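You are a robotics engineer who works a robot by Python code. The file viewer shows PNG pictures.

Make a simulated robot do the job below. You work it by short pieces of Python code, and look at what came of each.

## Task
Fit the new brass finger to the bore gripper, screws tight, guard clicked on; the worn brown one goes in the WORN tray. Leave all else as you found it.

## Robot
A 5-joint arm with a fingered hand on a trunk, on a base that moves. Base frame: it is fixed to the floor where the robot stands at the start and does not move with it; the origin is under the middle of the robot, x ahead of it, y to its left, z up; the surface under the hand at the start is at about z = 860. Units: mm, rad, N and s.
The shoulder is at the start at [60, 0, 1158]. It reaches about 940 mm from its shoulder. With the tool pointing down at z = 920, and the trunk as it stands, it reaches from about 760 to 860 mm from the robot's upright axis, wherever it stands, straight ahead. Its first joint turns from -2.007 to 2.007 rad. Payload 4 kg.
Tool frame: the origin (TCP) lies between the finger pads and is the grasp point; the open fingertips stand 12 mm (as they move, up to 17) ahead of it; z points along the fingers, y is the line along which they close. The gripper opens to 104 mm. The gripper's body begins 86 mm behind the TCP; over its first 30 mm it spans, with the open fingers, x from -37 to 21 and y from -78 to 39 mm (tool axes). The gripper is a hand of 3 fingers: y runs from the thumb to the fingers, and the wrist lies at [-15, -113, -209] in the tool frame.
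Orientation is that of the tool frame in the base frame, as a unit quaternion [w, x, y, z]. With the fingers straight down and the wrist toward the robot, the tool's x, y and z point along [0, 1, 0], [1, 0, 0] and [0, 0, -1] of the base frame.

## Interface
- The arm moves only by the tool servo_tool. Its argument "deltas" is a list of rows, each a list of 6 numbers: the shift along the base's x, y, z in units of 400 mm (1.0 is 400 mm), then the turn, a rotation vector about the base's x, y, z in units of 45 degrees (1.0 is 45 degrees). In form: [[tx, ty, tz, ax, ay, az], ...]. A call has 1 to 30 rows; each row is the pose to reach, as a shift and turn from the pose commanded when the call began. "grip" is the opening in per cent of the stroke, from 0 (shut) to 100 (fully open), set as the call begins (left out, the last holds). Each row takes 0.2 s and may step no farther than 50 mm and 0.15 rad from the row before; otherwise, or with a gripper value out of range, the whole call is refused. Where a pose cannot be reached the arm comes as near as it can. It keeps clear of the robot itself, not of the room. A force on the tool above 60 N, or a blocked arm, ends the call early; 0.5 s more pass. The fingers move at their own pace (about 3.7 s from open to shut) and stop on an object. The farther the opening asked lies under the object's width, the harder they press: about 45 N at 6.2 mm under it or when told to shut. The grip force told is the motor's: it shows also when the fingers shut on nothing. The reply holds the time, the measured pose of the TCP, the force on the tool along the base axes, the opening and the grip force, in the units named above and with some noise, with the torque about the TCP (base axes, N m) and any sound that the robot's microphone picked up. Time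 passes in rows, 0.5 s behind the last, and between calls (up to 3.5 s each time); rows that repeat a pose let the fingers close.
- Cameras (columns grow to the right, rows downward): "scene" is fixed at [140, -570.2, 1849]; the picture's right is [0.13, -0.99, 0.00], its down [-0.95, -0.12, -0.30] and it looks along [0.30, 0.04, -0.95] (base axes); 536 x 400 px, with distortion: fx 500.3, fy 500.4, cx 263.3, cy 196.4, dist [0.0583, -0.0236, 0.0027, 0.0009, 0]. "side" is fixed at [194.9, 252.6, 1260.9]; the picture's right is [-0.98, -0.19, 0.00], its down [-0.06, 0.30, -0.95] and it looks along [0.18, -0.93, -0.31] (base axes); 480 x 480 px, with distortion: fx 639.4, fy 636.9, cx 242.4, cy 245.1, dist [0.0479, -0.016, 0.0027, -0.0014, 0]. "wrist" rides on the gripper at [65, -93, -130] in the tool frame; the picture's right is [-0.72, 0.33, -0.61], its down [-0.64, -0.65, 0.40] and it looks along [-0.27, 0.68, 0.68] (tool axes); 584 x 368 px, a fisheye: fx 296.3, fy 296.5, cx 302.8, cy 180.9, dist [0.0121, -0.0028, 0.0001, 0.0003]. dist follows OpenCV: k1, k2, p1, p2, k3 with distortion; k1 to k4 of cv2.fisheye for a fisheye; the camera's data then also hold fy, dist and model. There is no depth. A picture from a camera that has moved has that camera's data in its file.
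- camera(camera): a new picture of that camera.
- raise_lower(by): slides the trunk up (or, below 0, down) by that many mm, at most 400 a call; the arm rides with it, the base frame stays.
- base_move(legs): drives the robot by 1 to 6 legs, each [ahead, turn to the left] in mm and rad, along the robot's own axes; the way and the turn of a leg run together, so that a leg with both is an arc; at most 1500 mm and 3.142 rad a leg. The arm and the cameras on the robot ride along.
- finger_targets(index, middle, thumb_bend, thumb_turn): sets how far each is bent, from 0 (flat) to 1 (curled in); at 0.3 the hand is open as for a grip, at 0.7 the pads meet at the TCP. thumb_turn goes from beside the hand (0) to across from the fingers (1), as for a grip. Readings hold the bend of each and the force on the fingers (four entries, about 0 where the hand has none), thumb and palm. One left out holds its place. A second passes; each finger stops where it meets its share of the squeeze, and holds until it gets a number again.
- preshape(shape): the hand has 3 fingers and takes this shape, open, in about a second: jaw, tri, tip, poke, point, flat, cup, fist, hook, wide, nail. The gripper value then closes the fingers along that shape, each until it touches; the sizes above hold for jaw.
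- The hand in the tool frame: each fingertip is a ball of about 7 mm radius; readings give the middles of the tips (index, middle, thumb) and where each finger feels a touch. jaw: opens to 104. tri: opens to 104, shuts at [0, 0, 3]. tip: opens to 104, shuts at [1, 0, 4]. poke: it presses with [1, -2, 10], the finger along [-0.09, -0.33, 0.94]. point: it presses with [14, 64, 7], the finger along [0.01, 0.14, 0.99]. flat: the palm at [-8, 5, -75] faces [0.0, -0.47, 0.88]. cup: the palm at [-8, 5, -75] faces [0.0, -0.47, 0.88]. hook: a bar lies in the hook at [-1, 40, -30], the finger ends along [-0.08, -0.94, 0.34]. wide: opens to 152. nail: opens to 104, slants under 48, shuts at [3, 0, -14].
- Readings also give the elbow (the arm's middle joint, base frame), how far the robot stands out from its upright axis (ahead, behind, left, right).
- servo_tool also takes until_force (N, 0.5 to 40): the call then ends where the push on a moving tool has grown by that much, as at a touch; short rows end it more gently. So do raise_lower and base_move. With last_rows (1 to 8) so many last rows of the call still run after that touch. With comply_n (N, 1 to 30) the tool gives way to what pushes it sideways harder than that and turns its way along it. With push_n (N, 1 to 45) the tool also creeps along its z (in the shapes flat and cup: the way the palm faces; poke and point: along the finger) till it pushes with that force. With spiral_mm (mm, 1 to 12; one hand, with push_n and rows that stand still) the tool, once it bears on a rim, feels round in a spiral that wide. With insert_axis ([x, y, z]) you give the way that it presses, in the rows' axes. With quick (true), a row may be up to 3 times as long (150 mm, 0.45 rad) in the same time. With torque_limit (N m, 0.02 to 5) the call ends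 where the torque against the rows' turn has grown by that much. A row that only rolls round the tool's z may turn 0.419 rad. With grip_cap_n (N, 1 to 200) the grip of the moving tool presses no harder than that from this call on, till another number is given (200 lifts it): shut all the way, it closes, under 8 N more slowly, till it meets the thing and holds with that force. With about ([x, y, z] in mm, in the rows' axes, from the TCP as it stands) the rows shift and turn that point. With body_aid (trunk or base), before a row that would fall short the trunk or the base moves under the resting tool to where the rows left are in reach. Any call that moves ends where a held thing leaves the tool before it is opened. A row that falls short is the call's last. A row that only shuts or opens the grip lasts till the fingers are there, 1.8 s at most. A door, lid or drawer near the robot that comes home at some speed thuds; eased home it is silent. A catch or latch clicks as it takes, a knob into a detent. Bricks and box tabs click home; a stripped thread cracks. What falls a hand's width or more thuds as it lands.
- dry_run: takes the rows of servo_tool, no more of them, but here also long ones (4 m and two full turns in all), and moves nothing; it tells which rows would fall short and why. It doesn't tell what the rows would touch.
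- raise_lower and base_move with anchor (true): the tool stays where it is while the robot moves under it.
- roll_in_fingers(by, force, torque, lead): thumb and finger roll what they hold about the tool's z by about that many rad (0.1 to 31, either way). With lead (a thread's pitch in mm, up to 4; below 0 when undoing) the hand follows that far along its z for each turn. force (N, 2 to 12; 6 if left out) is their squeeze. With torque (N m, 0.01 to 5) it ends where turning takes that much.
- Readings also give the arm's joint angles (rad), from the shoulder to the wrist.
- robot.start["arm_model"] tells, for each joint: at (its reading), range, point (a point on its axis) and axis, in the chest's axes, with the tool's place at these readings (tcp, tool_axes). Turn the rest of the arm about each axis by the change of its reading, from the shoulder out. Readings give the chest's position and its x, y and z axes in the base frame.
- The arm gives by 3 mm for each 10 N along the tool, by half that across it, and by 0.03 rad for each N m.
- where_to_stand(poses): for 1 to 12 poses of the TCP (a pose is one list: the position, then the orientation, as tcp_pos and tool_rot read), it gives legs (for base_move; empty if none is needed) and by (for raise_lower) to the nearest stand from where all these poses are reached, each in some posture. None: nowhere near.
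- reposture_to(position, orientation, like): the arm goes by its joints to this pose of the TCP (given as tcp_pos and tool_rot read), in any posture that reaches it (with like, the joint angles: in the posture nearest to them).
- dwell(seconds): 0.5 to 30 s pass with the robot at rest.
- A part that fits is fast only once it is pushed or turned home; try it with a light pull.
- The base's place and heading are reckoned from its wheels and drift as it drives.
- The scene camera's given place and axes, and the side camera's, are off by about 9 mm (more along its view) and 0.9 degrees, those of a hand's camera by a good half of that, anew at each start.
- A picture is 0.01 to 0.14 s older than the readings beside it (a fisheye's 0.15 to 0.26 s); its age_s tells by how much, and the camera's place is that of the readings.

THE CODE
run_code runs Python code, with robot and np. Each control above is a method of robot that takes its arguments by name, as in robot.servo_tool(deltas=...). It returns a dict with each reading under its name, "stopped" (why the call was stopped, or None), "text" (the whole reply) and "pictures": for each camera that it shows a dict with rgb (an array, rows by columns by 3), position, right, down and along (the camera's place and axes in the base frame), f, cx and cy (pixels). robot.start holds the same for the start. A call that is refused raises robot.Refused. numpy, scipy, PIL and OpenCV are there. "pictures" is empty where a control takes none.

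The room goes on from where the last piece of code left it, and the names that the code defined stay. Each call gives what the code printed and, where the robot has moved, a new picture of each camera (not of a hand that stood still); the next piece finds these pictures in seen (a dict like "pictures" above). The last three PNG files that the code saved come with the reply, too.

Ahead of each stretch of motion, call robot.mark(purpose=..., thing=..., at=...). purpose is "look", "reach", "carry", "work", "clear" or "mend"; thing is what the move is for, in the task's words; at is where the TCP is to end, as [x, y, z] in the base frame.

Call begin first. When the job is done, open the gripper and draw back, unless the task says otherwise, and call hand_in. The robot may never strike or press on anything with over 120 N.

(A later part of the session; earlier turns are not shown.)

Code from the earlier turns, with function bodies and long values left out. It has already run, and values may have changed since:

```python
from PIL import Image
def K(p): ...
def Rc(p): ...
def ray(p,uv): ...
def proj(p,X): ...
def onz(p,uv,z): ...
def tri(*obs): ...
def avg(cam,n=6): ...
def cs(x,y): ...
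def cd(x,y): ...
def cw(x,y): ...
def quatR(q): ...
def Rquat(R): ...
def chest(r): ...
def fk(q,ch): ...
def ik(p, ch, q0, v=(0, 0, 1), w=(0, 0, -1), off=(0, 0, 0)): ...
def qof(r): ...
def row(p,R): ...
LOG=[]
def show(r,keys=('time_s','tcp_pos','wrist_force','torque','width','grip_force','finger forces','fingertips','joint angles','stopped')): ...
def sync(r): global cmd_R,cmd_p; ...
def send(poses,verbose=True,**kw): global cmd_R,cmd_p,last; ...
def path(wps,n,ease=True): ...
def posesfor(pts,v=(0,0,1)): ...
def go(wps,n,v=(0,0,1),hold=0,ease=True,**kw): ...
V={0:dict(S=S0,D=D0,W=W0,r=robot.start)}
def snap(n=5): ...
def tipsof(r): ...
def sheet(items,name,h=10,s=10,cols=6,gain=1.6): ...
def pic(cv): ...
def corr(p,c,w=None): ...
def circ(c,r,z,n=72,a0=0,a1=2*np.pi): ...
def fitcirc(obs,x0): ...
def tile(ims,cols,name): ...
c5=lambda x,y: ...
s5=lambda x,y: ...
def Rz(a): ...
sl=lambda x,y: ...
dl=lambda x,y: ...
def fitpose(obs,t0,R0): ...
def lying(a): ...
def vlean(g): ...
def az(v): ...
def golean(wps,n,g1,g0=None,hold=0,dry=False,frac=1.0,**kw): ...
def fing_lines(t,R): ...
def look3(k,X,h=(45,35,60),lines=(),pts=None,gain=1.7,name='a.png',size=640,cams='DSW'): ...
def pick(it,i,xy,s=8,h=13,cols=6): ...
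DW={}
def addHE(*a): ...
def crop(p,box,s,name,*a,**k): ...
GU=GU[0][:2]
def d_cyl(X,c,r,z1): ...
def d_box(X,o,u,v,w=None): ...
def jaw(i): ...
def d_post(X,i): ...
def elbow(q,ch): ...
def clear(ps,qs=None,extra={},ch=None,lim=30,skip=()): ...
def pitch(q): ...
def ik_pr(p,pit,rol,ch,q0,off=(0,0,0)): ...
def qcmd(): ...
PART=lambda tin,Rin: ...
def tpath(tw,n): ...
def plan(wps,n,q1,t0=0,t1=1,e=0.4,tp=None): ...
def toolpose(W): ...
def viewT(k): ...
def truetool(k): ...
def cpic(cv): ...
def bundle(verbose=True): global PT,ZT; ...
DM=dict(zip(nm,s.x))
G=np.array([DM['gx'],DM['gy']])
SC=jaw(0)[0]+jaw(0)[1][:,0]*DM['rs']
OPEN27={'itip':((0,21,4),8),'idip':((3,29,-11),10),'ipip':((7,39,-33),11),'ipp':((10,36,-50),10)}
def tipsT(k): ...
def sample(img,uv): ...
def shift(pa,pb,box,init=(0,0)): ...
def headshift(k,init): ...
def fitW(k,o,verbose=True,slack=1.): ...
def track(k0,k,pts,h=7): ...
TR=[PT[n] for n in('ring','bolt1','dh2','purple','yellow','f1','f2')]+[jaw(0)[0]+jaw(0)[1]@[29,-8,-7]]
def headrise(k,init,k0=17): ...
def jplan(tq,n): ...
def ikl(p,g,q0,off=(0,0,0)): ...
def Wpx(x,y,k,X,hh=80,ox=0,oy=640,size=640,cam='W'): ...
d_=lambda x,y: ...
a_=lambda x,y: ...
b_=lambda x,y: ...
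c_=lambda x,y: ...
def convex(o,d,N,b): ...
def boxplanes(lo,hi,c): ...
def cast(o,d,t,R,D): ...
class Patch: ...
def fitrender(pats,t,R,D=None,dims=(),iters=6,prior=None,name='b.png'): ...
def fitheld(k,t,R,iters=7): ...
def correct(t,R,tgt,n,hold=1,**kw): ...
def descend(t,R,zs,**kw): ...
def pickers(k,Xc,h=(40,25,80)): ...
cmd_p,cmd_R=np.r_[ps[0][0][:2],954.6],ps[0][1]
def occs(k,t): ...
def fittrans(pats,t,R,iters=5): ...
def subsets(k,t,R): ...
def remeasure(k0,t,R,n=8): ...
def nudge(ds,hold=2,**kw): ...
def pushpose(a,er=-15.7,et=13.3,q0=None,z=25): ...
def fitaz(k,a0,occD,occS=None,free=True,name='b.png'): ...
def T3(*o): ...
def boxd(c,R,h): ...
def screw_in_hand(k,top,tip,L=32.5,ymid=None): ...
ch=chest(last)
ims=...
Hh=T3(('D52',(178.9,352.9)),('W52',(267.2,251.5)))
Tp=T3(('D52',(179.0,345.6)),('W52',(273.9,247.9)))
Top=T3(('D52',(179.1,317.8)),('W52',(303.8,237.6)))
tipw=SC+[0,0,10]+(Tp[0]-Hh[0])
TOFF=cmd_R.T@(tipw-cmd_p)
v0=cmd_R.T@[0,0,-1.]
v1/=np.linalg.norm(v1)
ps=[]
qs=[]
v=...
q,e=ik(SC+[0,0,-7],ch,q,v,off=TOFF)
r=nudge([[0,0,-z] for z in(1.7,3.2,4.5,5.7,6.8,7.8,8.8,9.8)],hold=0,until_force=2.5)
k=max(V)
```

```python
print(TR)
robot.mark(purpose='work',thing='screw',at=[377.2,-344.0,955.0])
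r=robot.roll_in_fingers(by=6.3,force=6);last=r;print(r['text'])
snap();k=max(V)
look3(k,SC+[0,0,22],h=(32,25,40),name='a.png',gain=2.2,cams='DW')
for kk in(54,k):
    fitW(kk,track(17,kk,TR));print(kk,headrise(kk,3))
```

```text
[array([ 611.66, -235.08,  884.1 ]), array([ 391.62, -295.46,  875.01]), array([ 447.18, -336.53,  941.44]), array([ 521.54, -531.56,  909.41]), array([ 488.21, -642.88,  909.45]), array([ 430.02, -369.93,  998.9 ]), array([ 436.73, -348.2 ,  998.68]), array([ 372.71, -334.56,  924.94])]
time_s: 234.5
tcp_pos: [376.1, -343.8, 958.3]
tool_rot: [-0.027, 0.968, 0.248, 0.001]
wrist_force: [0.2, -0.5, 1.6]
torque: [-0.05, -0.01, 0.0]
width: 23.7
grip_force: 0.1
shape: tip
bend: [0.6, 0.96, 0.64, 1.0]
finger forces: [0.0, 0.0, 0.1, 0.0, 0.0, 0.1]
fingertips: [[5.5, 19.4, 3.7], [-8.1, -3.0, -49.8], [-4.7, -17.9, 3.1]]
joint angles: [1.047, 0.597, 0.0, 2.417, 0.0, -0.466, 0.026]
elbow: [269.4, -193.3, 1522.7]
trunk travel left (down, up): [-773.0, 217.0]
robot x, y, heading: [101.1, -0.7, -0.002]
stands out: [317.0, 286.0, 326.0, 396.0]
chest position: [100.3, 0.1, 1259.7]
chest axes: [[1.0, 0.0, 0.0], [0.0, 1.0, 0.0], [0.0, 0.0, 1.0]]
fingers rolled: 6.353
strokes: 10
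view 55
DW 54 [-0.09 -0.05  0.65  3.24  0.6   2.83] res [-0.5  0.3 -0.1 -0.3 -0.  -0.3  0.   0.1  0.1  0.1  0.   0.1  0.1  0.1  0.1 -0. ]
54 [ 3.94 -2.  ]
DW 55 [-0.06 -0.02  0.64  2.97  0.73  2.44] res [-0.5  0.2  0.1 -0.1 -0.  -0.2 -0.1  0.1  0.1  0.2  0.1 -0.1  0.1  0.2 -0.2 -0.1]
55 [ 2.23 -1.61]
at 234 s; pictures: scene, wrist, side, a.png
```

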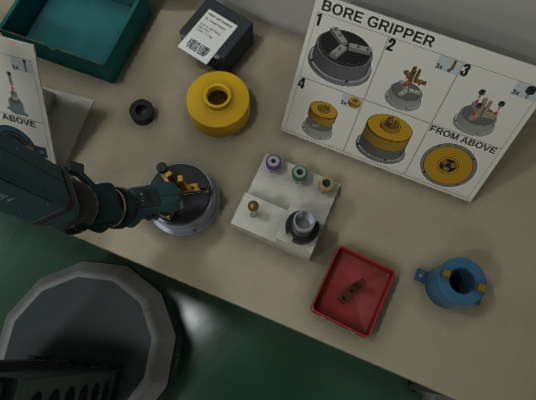

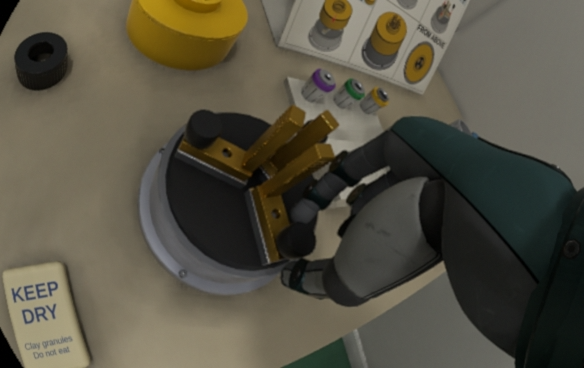

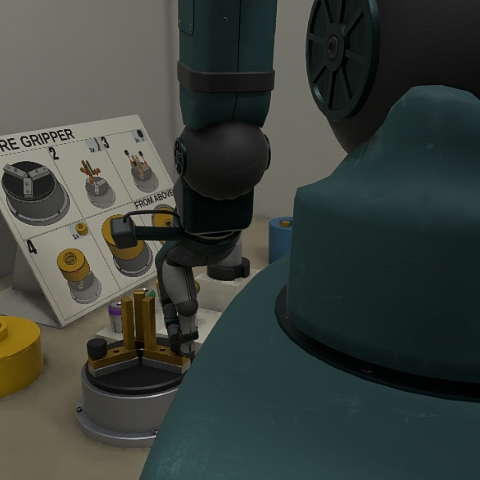

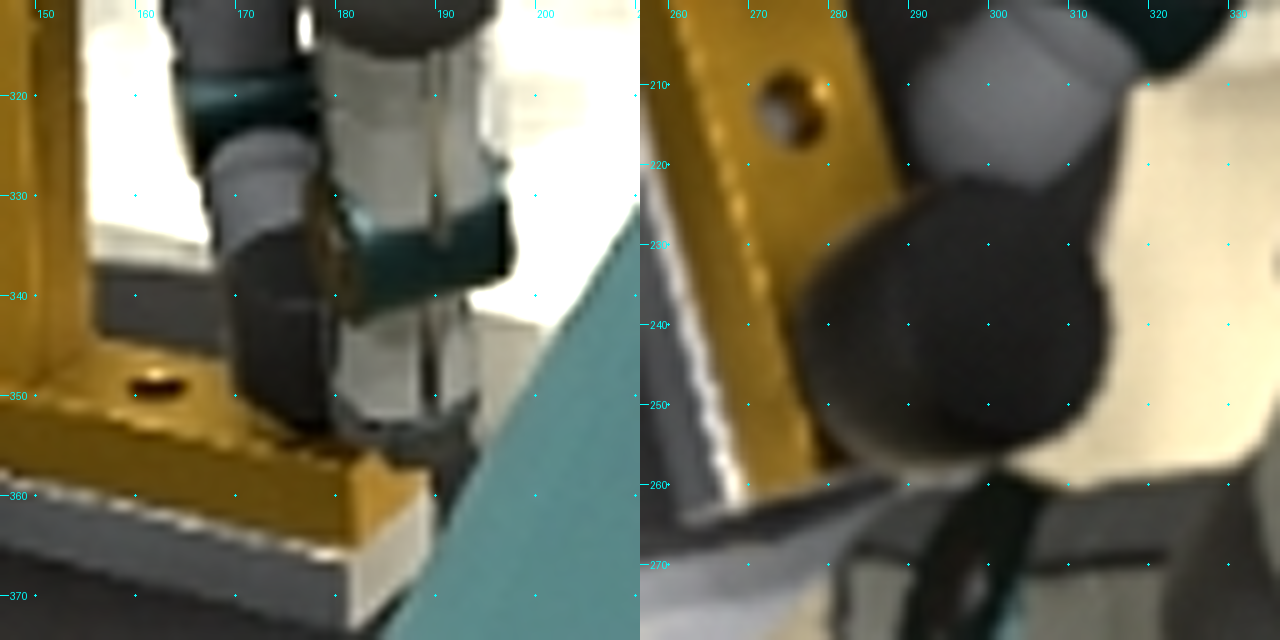

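```python
pt,Rt=truetool(55);e=Rt.T@(SC+[0,0,22]-pt);print('axis in tool',e,pt,cmd_p)
d=Rt@[np.clip(e[0]-0.6,-1,1),np.clip(e[1]-0.2,-1,1),0];d[2]=-3;print(d)
r=nudge([d],hold=0)
r=robot.roll_in_fingers(by=7.5,force=6);last=r;print(r['text'][-200:],r['tcp_pos'],r['stopped'])
snap();k=max(V)
look3(k,SC+[0,0,22],h=(32,25,40),name='a.png',gain=2.2,cams='DW')
fitW(k,track(17,k,TR));print(k,headrise(k,1))
```

```text
axis in tool [1.69 1.01 3.24] [ 376.68 -344.52  957.21] [ 376.6 -344.   957.9]
[ 1.27 -0.23 -3.  ]
time_s: 235.2 | tcp_pos: [377.6, -343.3, 955.6] | wrist_force: [0.6, 1.1, 0.0] | torque: [-0.02, 0.01, 0.02] | width: 26.0 | grip_force: 0.1 | finger forces: [0.1, 0.1, 0.0, 0.0, 0.0, 0.1] | fingertips: [[0.9, 20.5, 3.9], [-9.3, -3.5, -46.8], [0.8, -21.6, 3.1]] | joint angles: [1.045, 0.607, 0.0, 2.414, 0.0, -0.473, 0.028] | stopped: None
   >> joints allow a turn about the tool's z of: [0.0, 0.0]
.1, -0.7, -0.002]
stands out: [318.0, 286.0, 326.0, 396.0]
chest position: [100.4, 0.1, 1259.7]
chest axes: [[1.0, 0.0001, 0.0], [-0.0001, 1.0, 0.0], [0.0, 0.0, 1.0]]
fingers rolled: 7.453
strokes: 11 [377.6, -343.6, 955.3] None
view 56
DW 56 [-0.27 -0.37  0.13  1.81  0.14  0.45] res [-1.5  0.2  0.  -0.2  0.2 -0.1  0.1  0.2  0.1  0.1  0.   0.   0.1  0.  -0.2 -0.1]
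56 [ 0.86 -0.94]
at 260 s; pictures: scene, wrist, side, a.png
```

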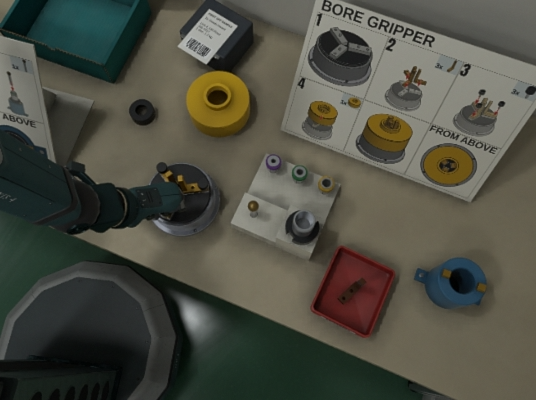

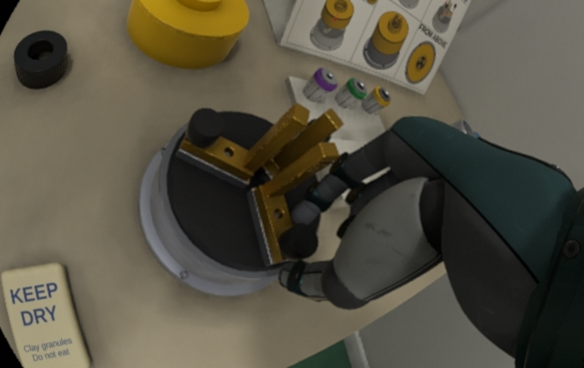

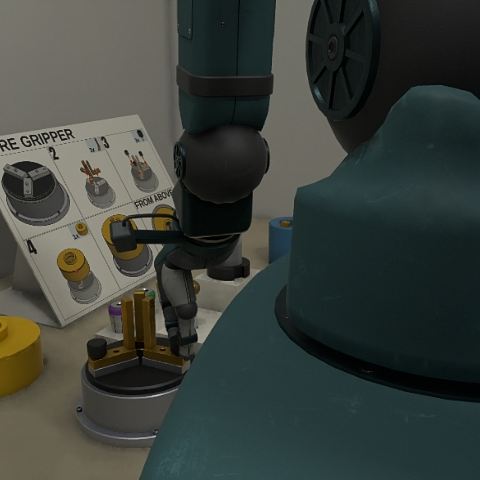

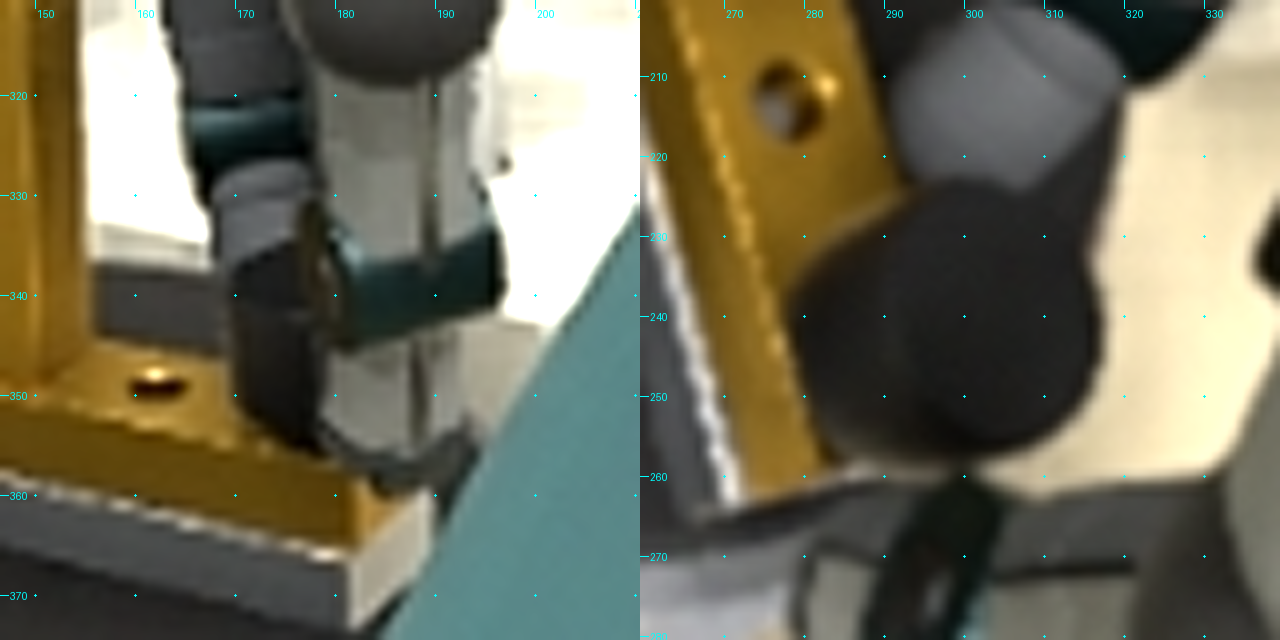

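```python
r=robot.roll_in_fingers(by=7.5,force=12);last=r;print(r['text'],r['stopped'])
snap();k=max(V)
look3(k,SC+[0,0,22],h=(32,25,40),name='a.png',gain=2.2,cams='DW')
fitW(k,track(17,k,TR));print(k,headrise(k,0))
```

```text
time_s: 278.1
tcp_pos: [377.7, -343.6, 955.3]
tool_rot: [-0.027, 0.968, 0.248, 0.001]
wrist_force: [-0.4, -0.3, 0.2]
mean force: [-0.01, -0.15, 0.02]
torque: [-0.01, 0.0, 0.03]
width: 23.5
grip_force: 0.0
shape: tip
bend: [0.59, 0.95, 0.61, 1.0]
finger forces: [0.0, 0.1, 0.1, 0.0, 0.0, 0.0]
fingertips: [[-0.4, 20.2, 4.0], [-8.1, -2.5, -50.0], [1.6, -18.2, 3.3]]
joint angles: [1.045, 0.609, 0.0, 2.412, 0.0, -0.473, 0.028]
elbow: [271.6, -195.5, 1517.8]
trunk travel left (down, up): [-773.0, 217.0]
robot x, y, heading: [101.1, -0.7, -0.002]
stands out: [318.0, 286.0, 326.0, 396.0]
chest position: [100.4, 0.1, 1259.7]
chest axes: [[1.0, 0.0002, 0.0], [-0.0002, 1.0, 0.0001], [0.0, -0.0001, 1.0]]
fingers rolled: 5.498
strokes: 8
stopped: it turns too hard, or the strokes slip, at about 0.11 N m it turns too hard, or the strokes slip, at about 0.11 N m
view 57
DW 57 [-0.03 -0.37  0.04  1.66  0.    0.77] res [-1.4  0.2  0.1 -0.2  0.1 -0.2  0.1  0.1  0.1  0.2 -0.  -0.   0.1  0.2 -0.2 -0.1]
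57 [-0.25 -0.46]
at 278 s; pictures: scene, wrist, side, a.png
```

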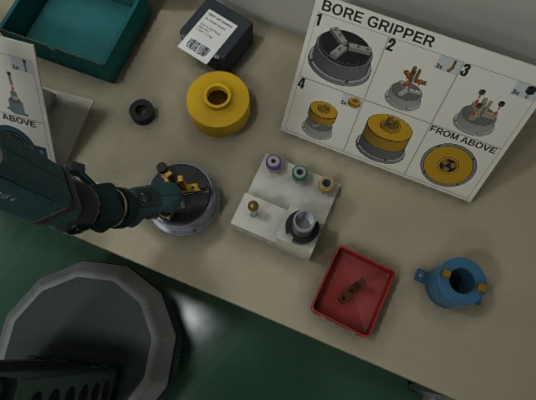

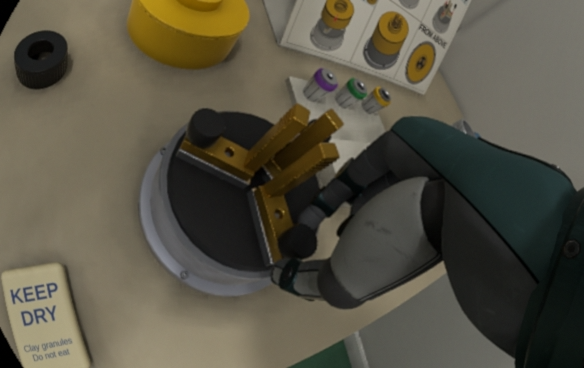

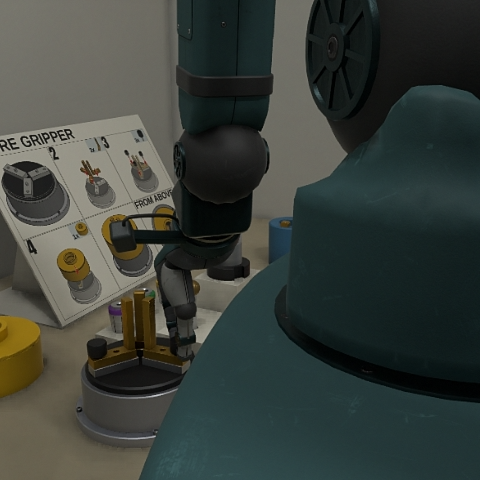

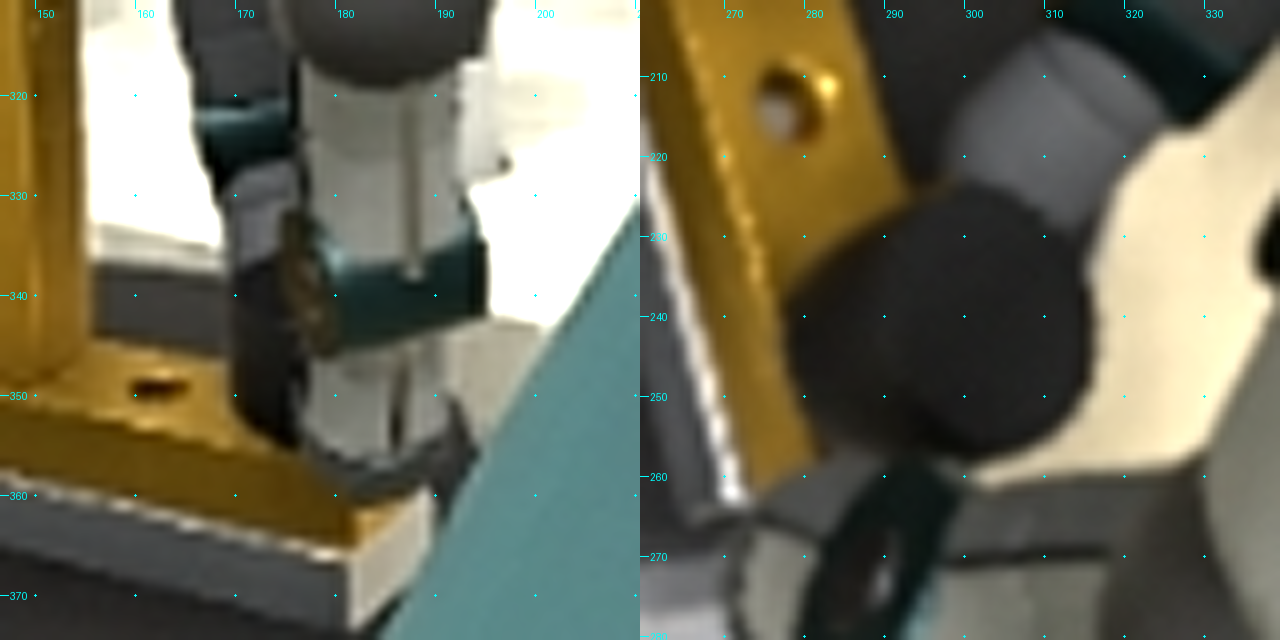

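```python
for kk in(18,19,20,21,22,23): print(kk,V[kk]['r']['text'].split('chest axes')[1][50:])
S1=np.r_[G,931.9]+Rz(DM['az']+2*np.pi/3)@[49.9,0,0];S2=np.r_[G,931.9]+Rz(DM['az']+4*np.pi/3)@[49.9,0,0];print(S1,S2)
def shots(cvs,X,name,cols=5,mm=24,sz=300,lines=True):
    ims=[]
    for cv in cvs:
        p=cpic(cv);c=X+[0,0,16];u,w=proj(p,c).round().astype(int);H_,W_=p['rgb'].shape[:2]
        hh=int(mm*p['f']/np.linalg.norm(c-p['position']))
        if not(hh<u<W_-hh and hh<w<H_-hh): continue
        im=crop(p,(u-hh,w-hh,u+hh,w+hh),max(1,600//(2*hh)),'/tmp/t.png',2.6,grid=1000,lines=[proj(p,circ(X,9,X[2]+26.1)),proj(p,circ(X,9,X[2]+10))] if lines else []).resize((sz,sz),Image.LANCZOS)
        from PIL import ImageDraw
        ImageDraw.Draw(im).text((3,3),cv,fill=(0,255,255));ims.append(im)
    tile(ims,cols,name)
cv=['W%d'%i for i in sorted(DW) if i>=5]
shots(cv[:]+['S48'],S1,'a.png',cols=6,sz=250)
shots(cv[:]+['D48','S48'],S2,'b.png',cols=6,sz=250)
```

```text
18 002, 1.0]]
fingers rolled: 0.0
strokes: 0
stopped: the wrist has no room to roll
19 0.0, 1.0]]
fingers rolled: -3.176
strokes: 6
20 0.0, 1.0]]
fingers rolled: -6.266
strokes: 12
21 0]]
fingers rolled: -6.301
strokes: 12
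22 0]]
fingers rolled: -6.318
strokes: 11
23 1, -0.0002, 1.0]]
[ 439.78 -405.41  931.9 ] [ 462.01 -321.89  931.9 ]
at 278 s; pictures: a.png, b.png
```

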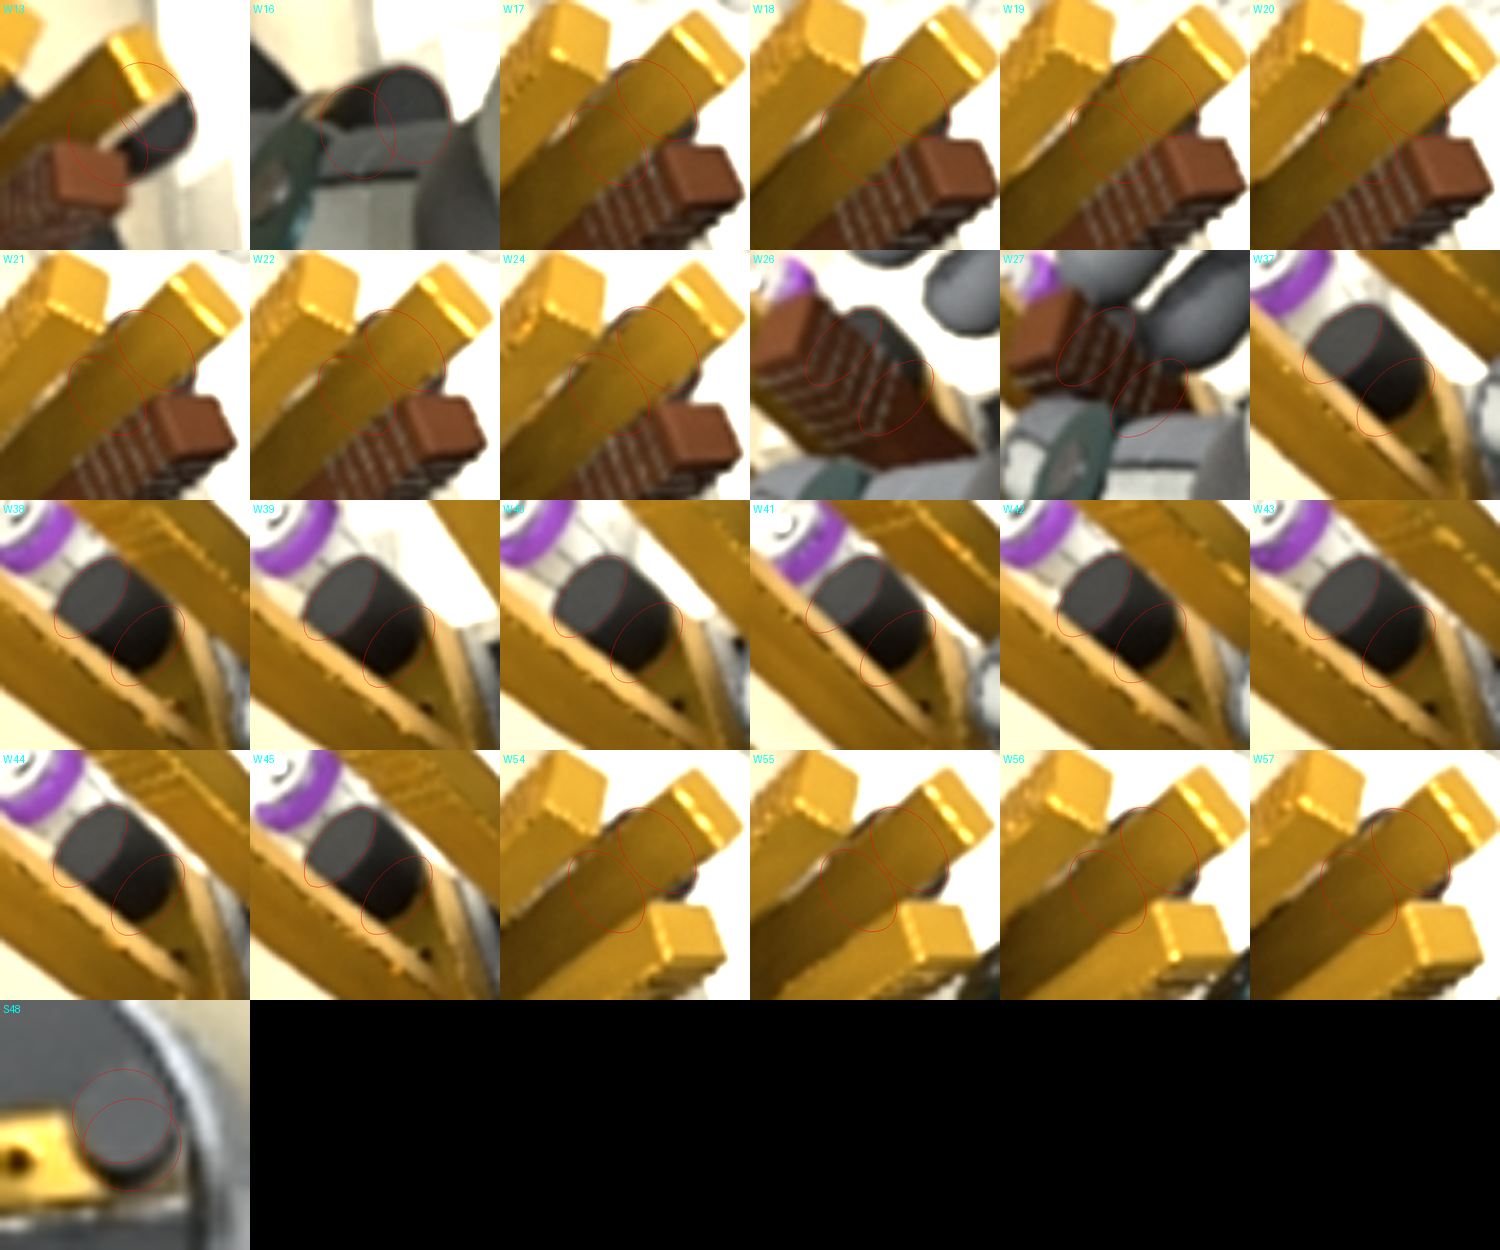

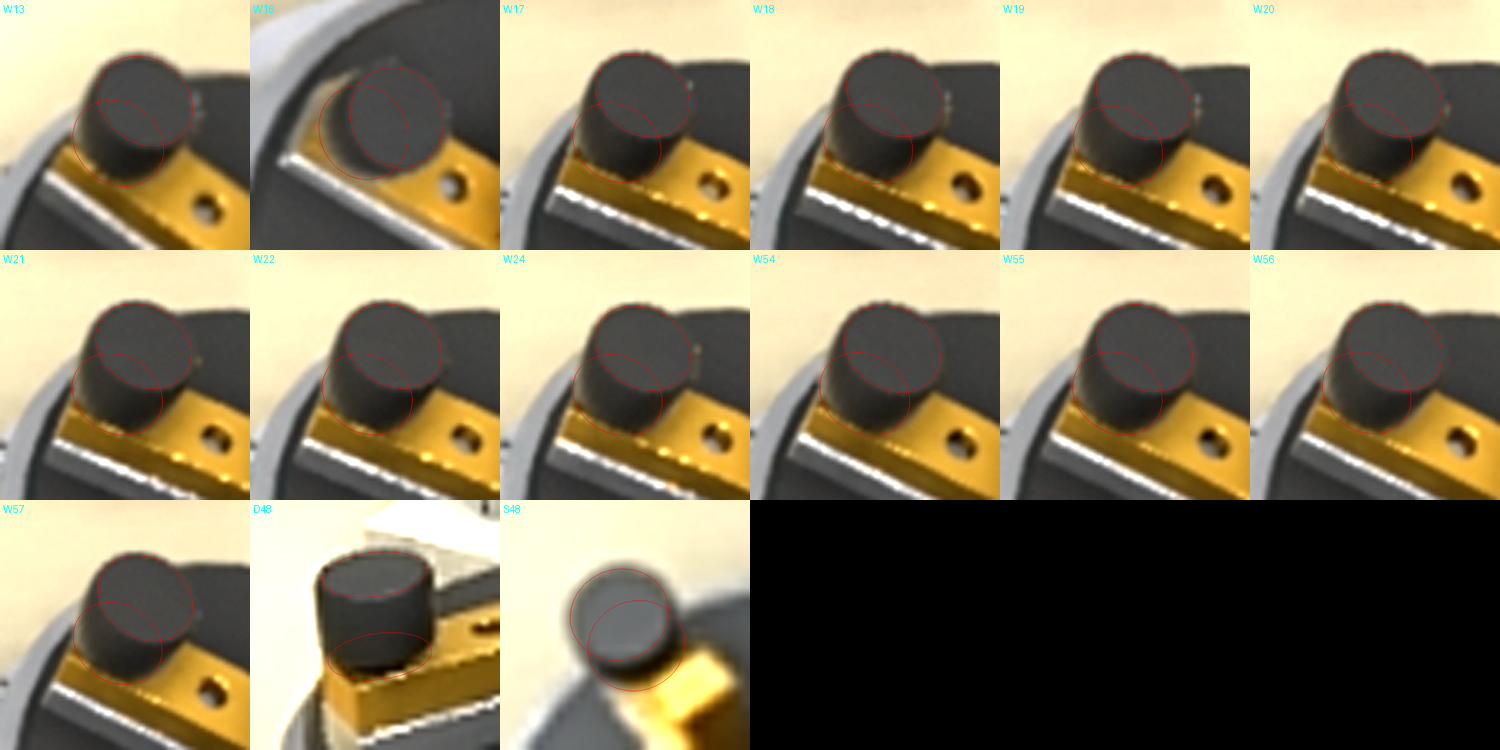

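```python
for i,L in enumerate(LOG[:14]):
    print(i,L['time_s'],L['tcp_pos'],'F',L['wrist_force'],L.get('mean force'),'T',L['torque'],'w',L['width'],L['grip_force'],L.get('bend'),L.get('finger forces'),'\n    ',L.get('fingertips'),L.get('touch'),L['stopped'])
ims=[]
for kk in range(1,7):
    p=cpic('W%d'%kk);ims.append(crop(p,(160,120,420,368),2,'/tmp/t.png',1.8,grid=1000));print(kk,V[kk]['r']['time_s'])
tile(ims,3,'a.png')
ims=[]
for kk in range(1,7):
    p=cpic('D%d'%kk);u,w=proj(p,V[kk]['r']['tcp_pos']).round().astype(int);u=np.clip(u,80,400);w=np.clip(w,80,400);ims.append(crop(p,(u-80,w-80,u+80,w+80),3,'/tmp/t.png',1.8,grid=1000))
tile(ims,3,'b.png')
```

```text
0 2.3 [427.6, -357.7, 1028.2] F [0.3, -0.2, 0.7] None T [-0.01, 0.01, 0.0] w 82.3 0.0 [0.39, 0.39, 0.39, 0.99] [0.1, 0.0, 0.0, 0.0, 0.0, 0.0] 
     [[6.3, 46.4, 4.9], [-11.9, 46.0, 4.3], [0.3, -48.0, 3.2]] None None
1 4.0 [428.6, -355.4, 978.6] F [-0.2, 0.6, -0.4] None T [0.01, 0.0, 0.01] w 70.3 0.1 [0.43, 0.43, 0.43, 0.99] [0.0, 0.0, 0.0, 0.0, 0.0, 0.1] 
     [[5.3, 42.9, 4.6], [-10.7, 41.8, 3.4], [0.4, -43.4, 2.8]] None None
2 5.5 [431.3, -355.8, 977.4] F [1.3, 0.9, 2.3] [1.31, -0.39, 2.4] T [-0.01, -0.01, 0.0] w 45.8 44.7 [0.52, 0.51, 0.55, 1.0] [24.8, 12.5, 0.1, 0.0, 37.5, 0.0] 
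     [[5.9, 31.3, 3.9], [-12.4, 32.3, 4.2], [1.0, -32.1, 3.2]] [[5.0, 27.6, 3.8], [-10.7, 28.3, 3.9], [0.3, -28.0, 3.2]] None
3 7.4 [430.5, -354.3, 999.6] F [-0.4, -0.3, -1.4] None T [0.01, -0.02, -0.03] w 38.4 45.4 [0.52, 0.51, 0.55, 1.0] [27.6, 15.7, 0.1, 0.0, 42.5, 0.0] 
     [[6.9, 30.4, 3.8], [-10.4, 31.2, 3.8], [1.0, -32.1, 3.2]] [[6.4, 26.6, 4.4], [-9.7, 27.9, 4.2], [-0.4, -28.0, 2.6]] None
4 10.8 [600.8, -351.2, 1001.8] F [0.4, 0.0, -0.2] None T [-0.02, -0.02, 0.03] w 10.0 0.0 [0.64, 0.66, 0.68, 1.0] [0.0, 0.1, 0.0, 0.1, 0.0, 0.1] 
     [[5.9, 14.9, 4.6], [-11.6, 11.9, 2.5], [1.3, -9.6, 1.7]] None stopped in row 16: the held thing left the tool; the commanded pose is now the measured one
5 15.3 [573.5, -510.8, 891.5] F [0.0, 0.1, -0.5] None T [-0.04, 0.0, -0.02] w 20.3 0.0 [0.62, 0.93, 0.62, 1.0] [0.1, 0.0, 0.0, 0.0, 0.0, 0.0] 
     [[0.0, 15.8, 3.5], [-8.5, -4.0, -47.2], [0.1, -17.1, 2.5]] None None
6 16.6 [574.2, -511.7, 872.0] F [-0.1, 0.1, 2.1] None T [0.02, -0.01, 0.0] w 20.4 0.0 [0.62, 0.93, 0.62, 1.0] [0.9, 0.0, 0.0, 0.0, 1.6, 0.0] 
     [[0.0, 15.8, 3.5], [-8.5, -4.0, -47.2], [0.1, -17.1, 2.5]] [[2.4, 17.5, 12.3], None, [4.6, -19.9, 12.0]] None
7 18.1 [573.5, -510.4, 871.8] F [1.1, -0.6, 2.2] [0.39, -0.49, 2.97] T [-0.03, -0.04, -0.04] w 7.7 8.0 [0.68, 0.95, 0.67, 1.0] [11.2, 0.0, 0.0, 0.0, 7.0, 0.0] 
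     [[-0.2, 9.4, 3.8], [-8.0, -3.4, -50.2], [-0.1, -10.9, 2.7]] [[1.9, 7.3, 5.7], None, [1.9, -5.8, 2.1]] None
8 19.5 [572.3, -509.3, 893.1] F [-0.2, -0.1, -0.9] None T [0.01, 0.0, -0.02] w 6.0 7.9 [0.68, 1.0, 0.67, 1.0] [7.5, 0.1, 0.1, 0.0, 6.3, 0.0] 
     [[-0.2, 9.4, 3.8], [-8.1, -3.0, -58.2], [-0.1, -10.9, 2.7]] [[1.5, 6.8, 3.2], None, [2.0, -5.5, 3.2]] None
9 25.8 [522.0, -256.6, 883.0] F [0.9, 0.4, -0.9] None T [0.04, 0.02, 0.02] w 5.4 8.1 [0.67, 1.0, 0.67, 1.0] [8.0, 0.0, 0.1, 0.1, 6.6, 0.0] 
     [[-0.2, 9.4, 3.8], [-8.0, -2.5, -59.1], [1.6, -11.1, 2.8]] [[0.9, 5.4, 2.8], None, [2.0, -4.6, 3.2]] None
10 27.5 [521.7, -257.4, 873.8] F [0.4, 0.2, -1.5] None T [0.01, 0.01, -0.02] w 7.1 8.6 [0.69, 1.0, 0.67, 1.0] [8.6, 0.0, 0.0, 0.1, 7.0, 0.0] 
     [[-0.2, 9.4, 3.8], [-8.0, -2.5, -59.1], [1.6, -11.1, 2.8]] [[1.8, 5.7, 2.4], None, [1.8, -5.7, 2.7]] stopped in row 6: the force on the tool changed by as much as was asked; the commanded pose now lies on the row's line, as far along as the tool got
11 28.4 [521.8, -257.7, 873.5] F [-0.3, -0.4, -0.2] [-0.14, 0.27, -0.08] T [0.01, -0.02, 0.02] w 16.8 0.1 [0.64, 1.0, 0.63, 1.0] [0.1, 0.0, 0.0, 0.0, 0.0, 0.1] 
     [[1.0, 13.5, 4.0], [-8.0, -2.5, -59.1], [1.3, -16.8, 2.7]] None None
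12 34.6 [367.3, -342.9, 1021.4] F [-0.2, -0.2, -0.7] None T [0.0, -0.02, 0.0] w 29.9 0.1 [0.59, 0.93, 0.58, 1.0] [0.0, 0.1, 0.0, 0.1, 0.0, 0.0] 
     [[0.0, 20.8, 4.1], [-9.5, -3.8, -47.1], [0.1, -22.0, 3.0]] None None
13 41.9 [378.1, -344.5, 954.7] F [-0.2, 0.4, 0.0] None T [0.0, -0.04, 0.01] w 29.9 0.1 [0.59, 0.93, 0.58, 1.0] [0.1, 0.0, 0.0, 0.1, 0.0, 0.0] 
     [[0.0, 20.8, 4.1], [-9.5, -3.8, -47.1], [0.1, -22.0, 3.0]] None None
1 2.3
2 4.0
3 5.5
4 7.4
5 10.8
6 11.9
at 278 s; pictures: a.png, b.png
```

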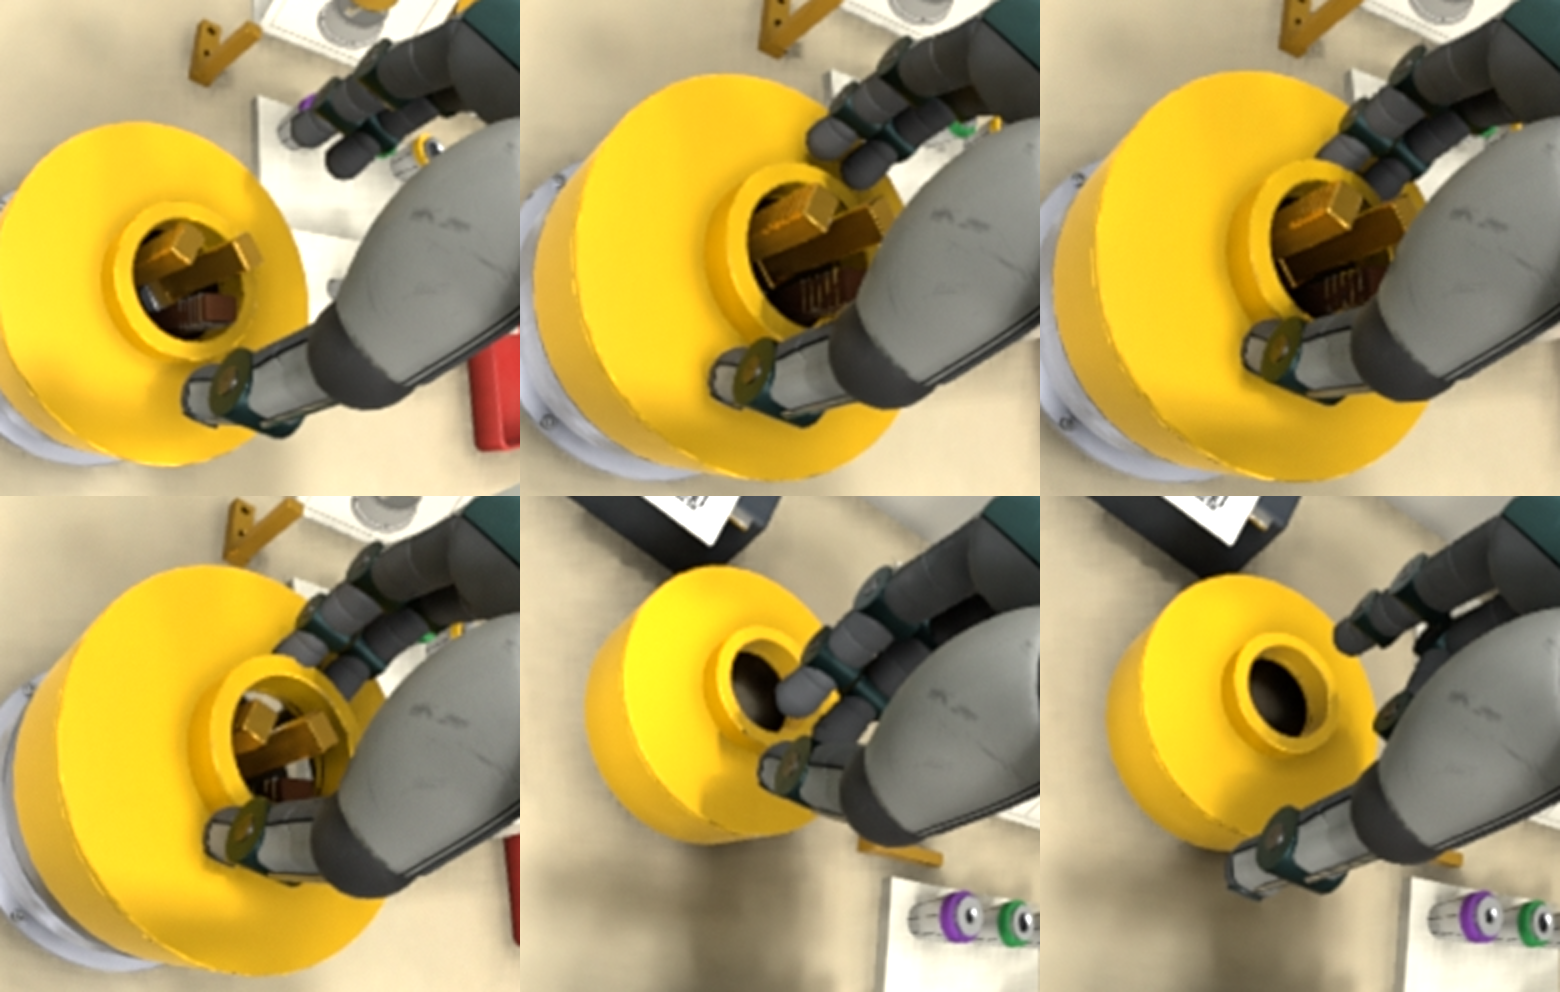

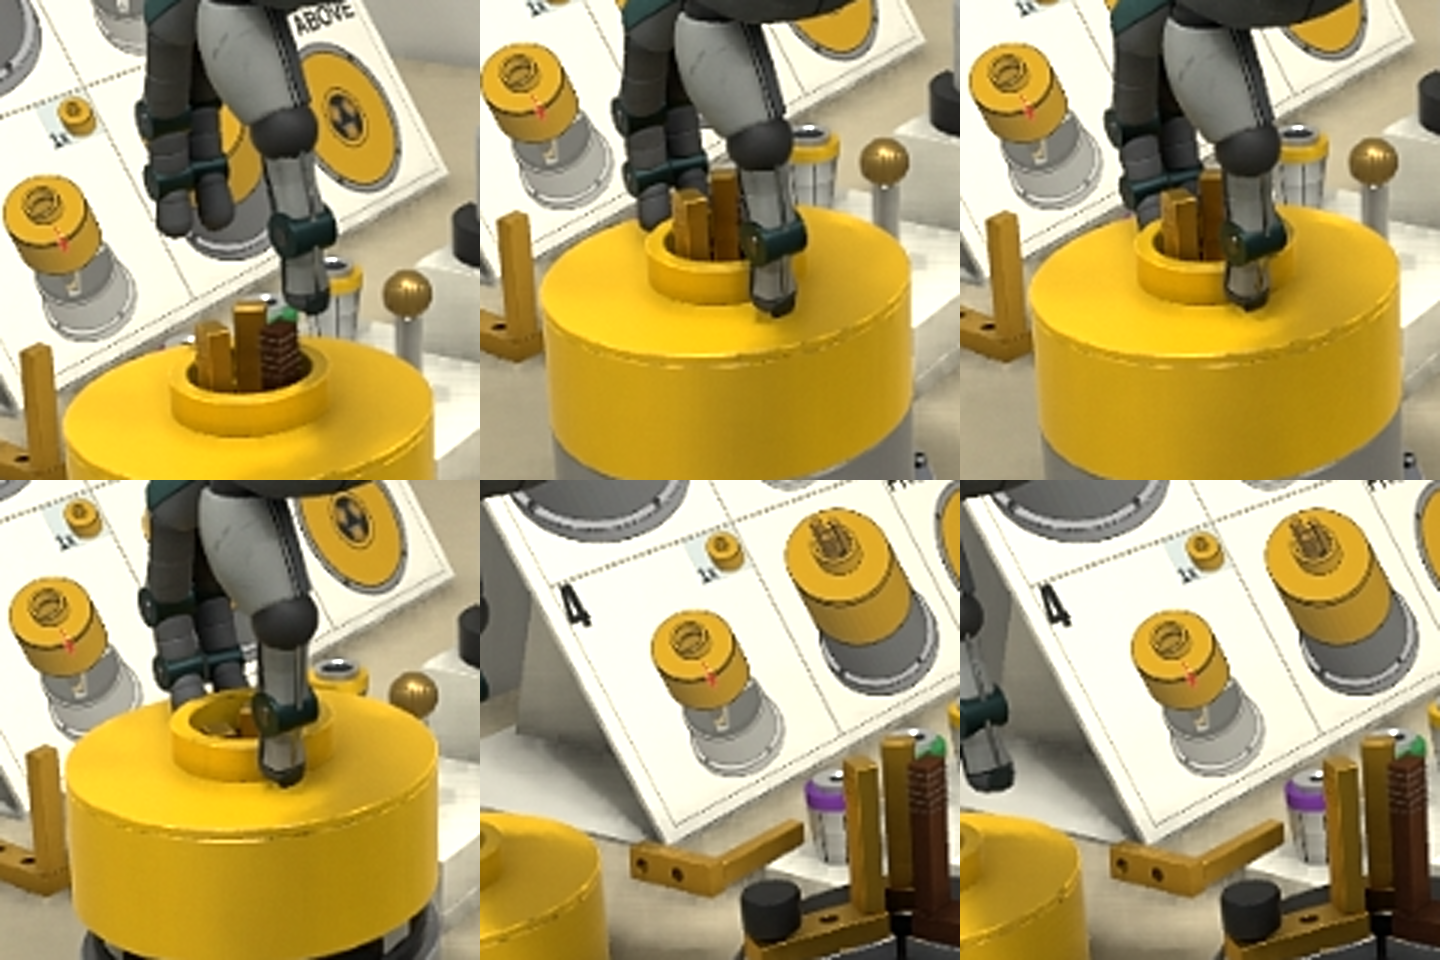

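```python
print(GU)
GU3=np.r_[GU[:2],860.5]
def glines(c,z0):
    return [circ(c,29,z0+66),circ(c,22.7,z0+66),circ(c,67,z0+52),circ(c,67,z0),circ(c,29,z0+52)]
look3(57,GU3+[0,0,45],h=(55,42,70),lines=glines(GU3,860.5),name='a.png',gain=1.3)
look3(2,np.r_[G,960],h=(75,45,110),lines=glines(G,913),name='b.png',gain=1.3)
```

```text
[ 647.19 -398.18]
at 278 s; pictures: a.png, b.png
```

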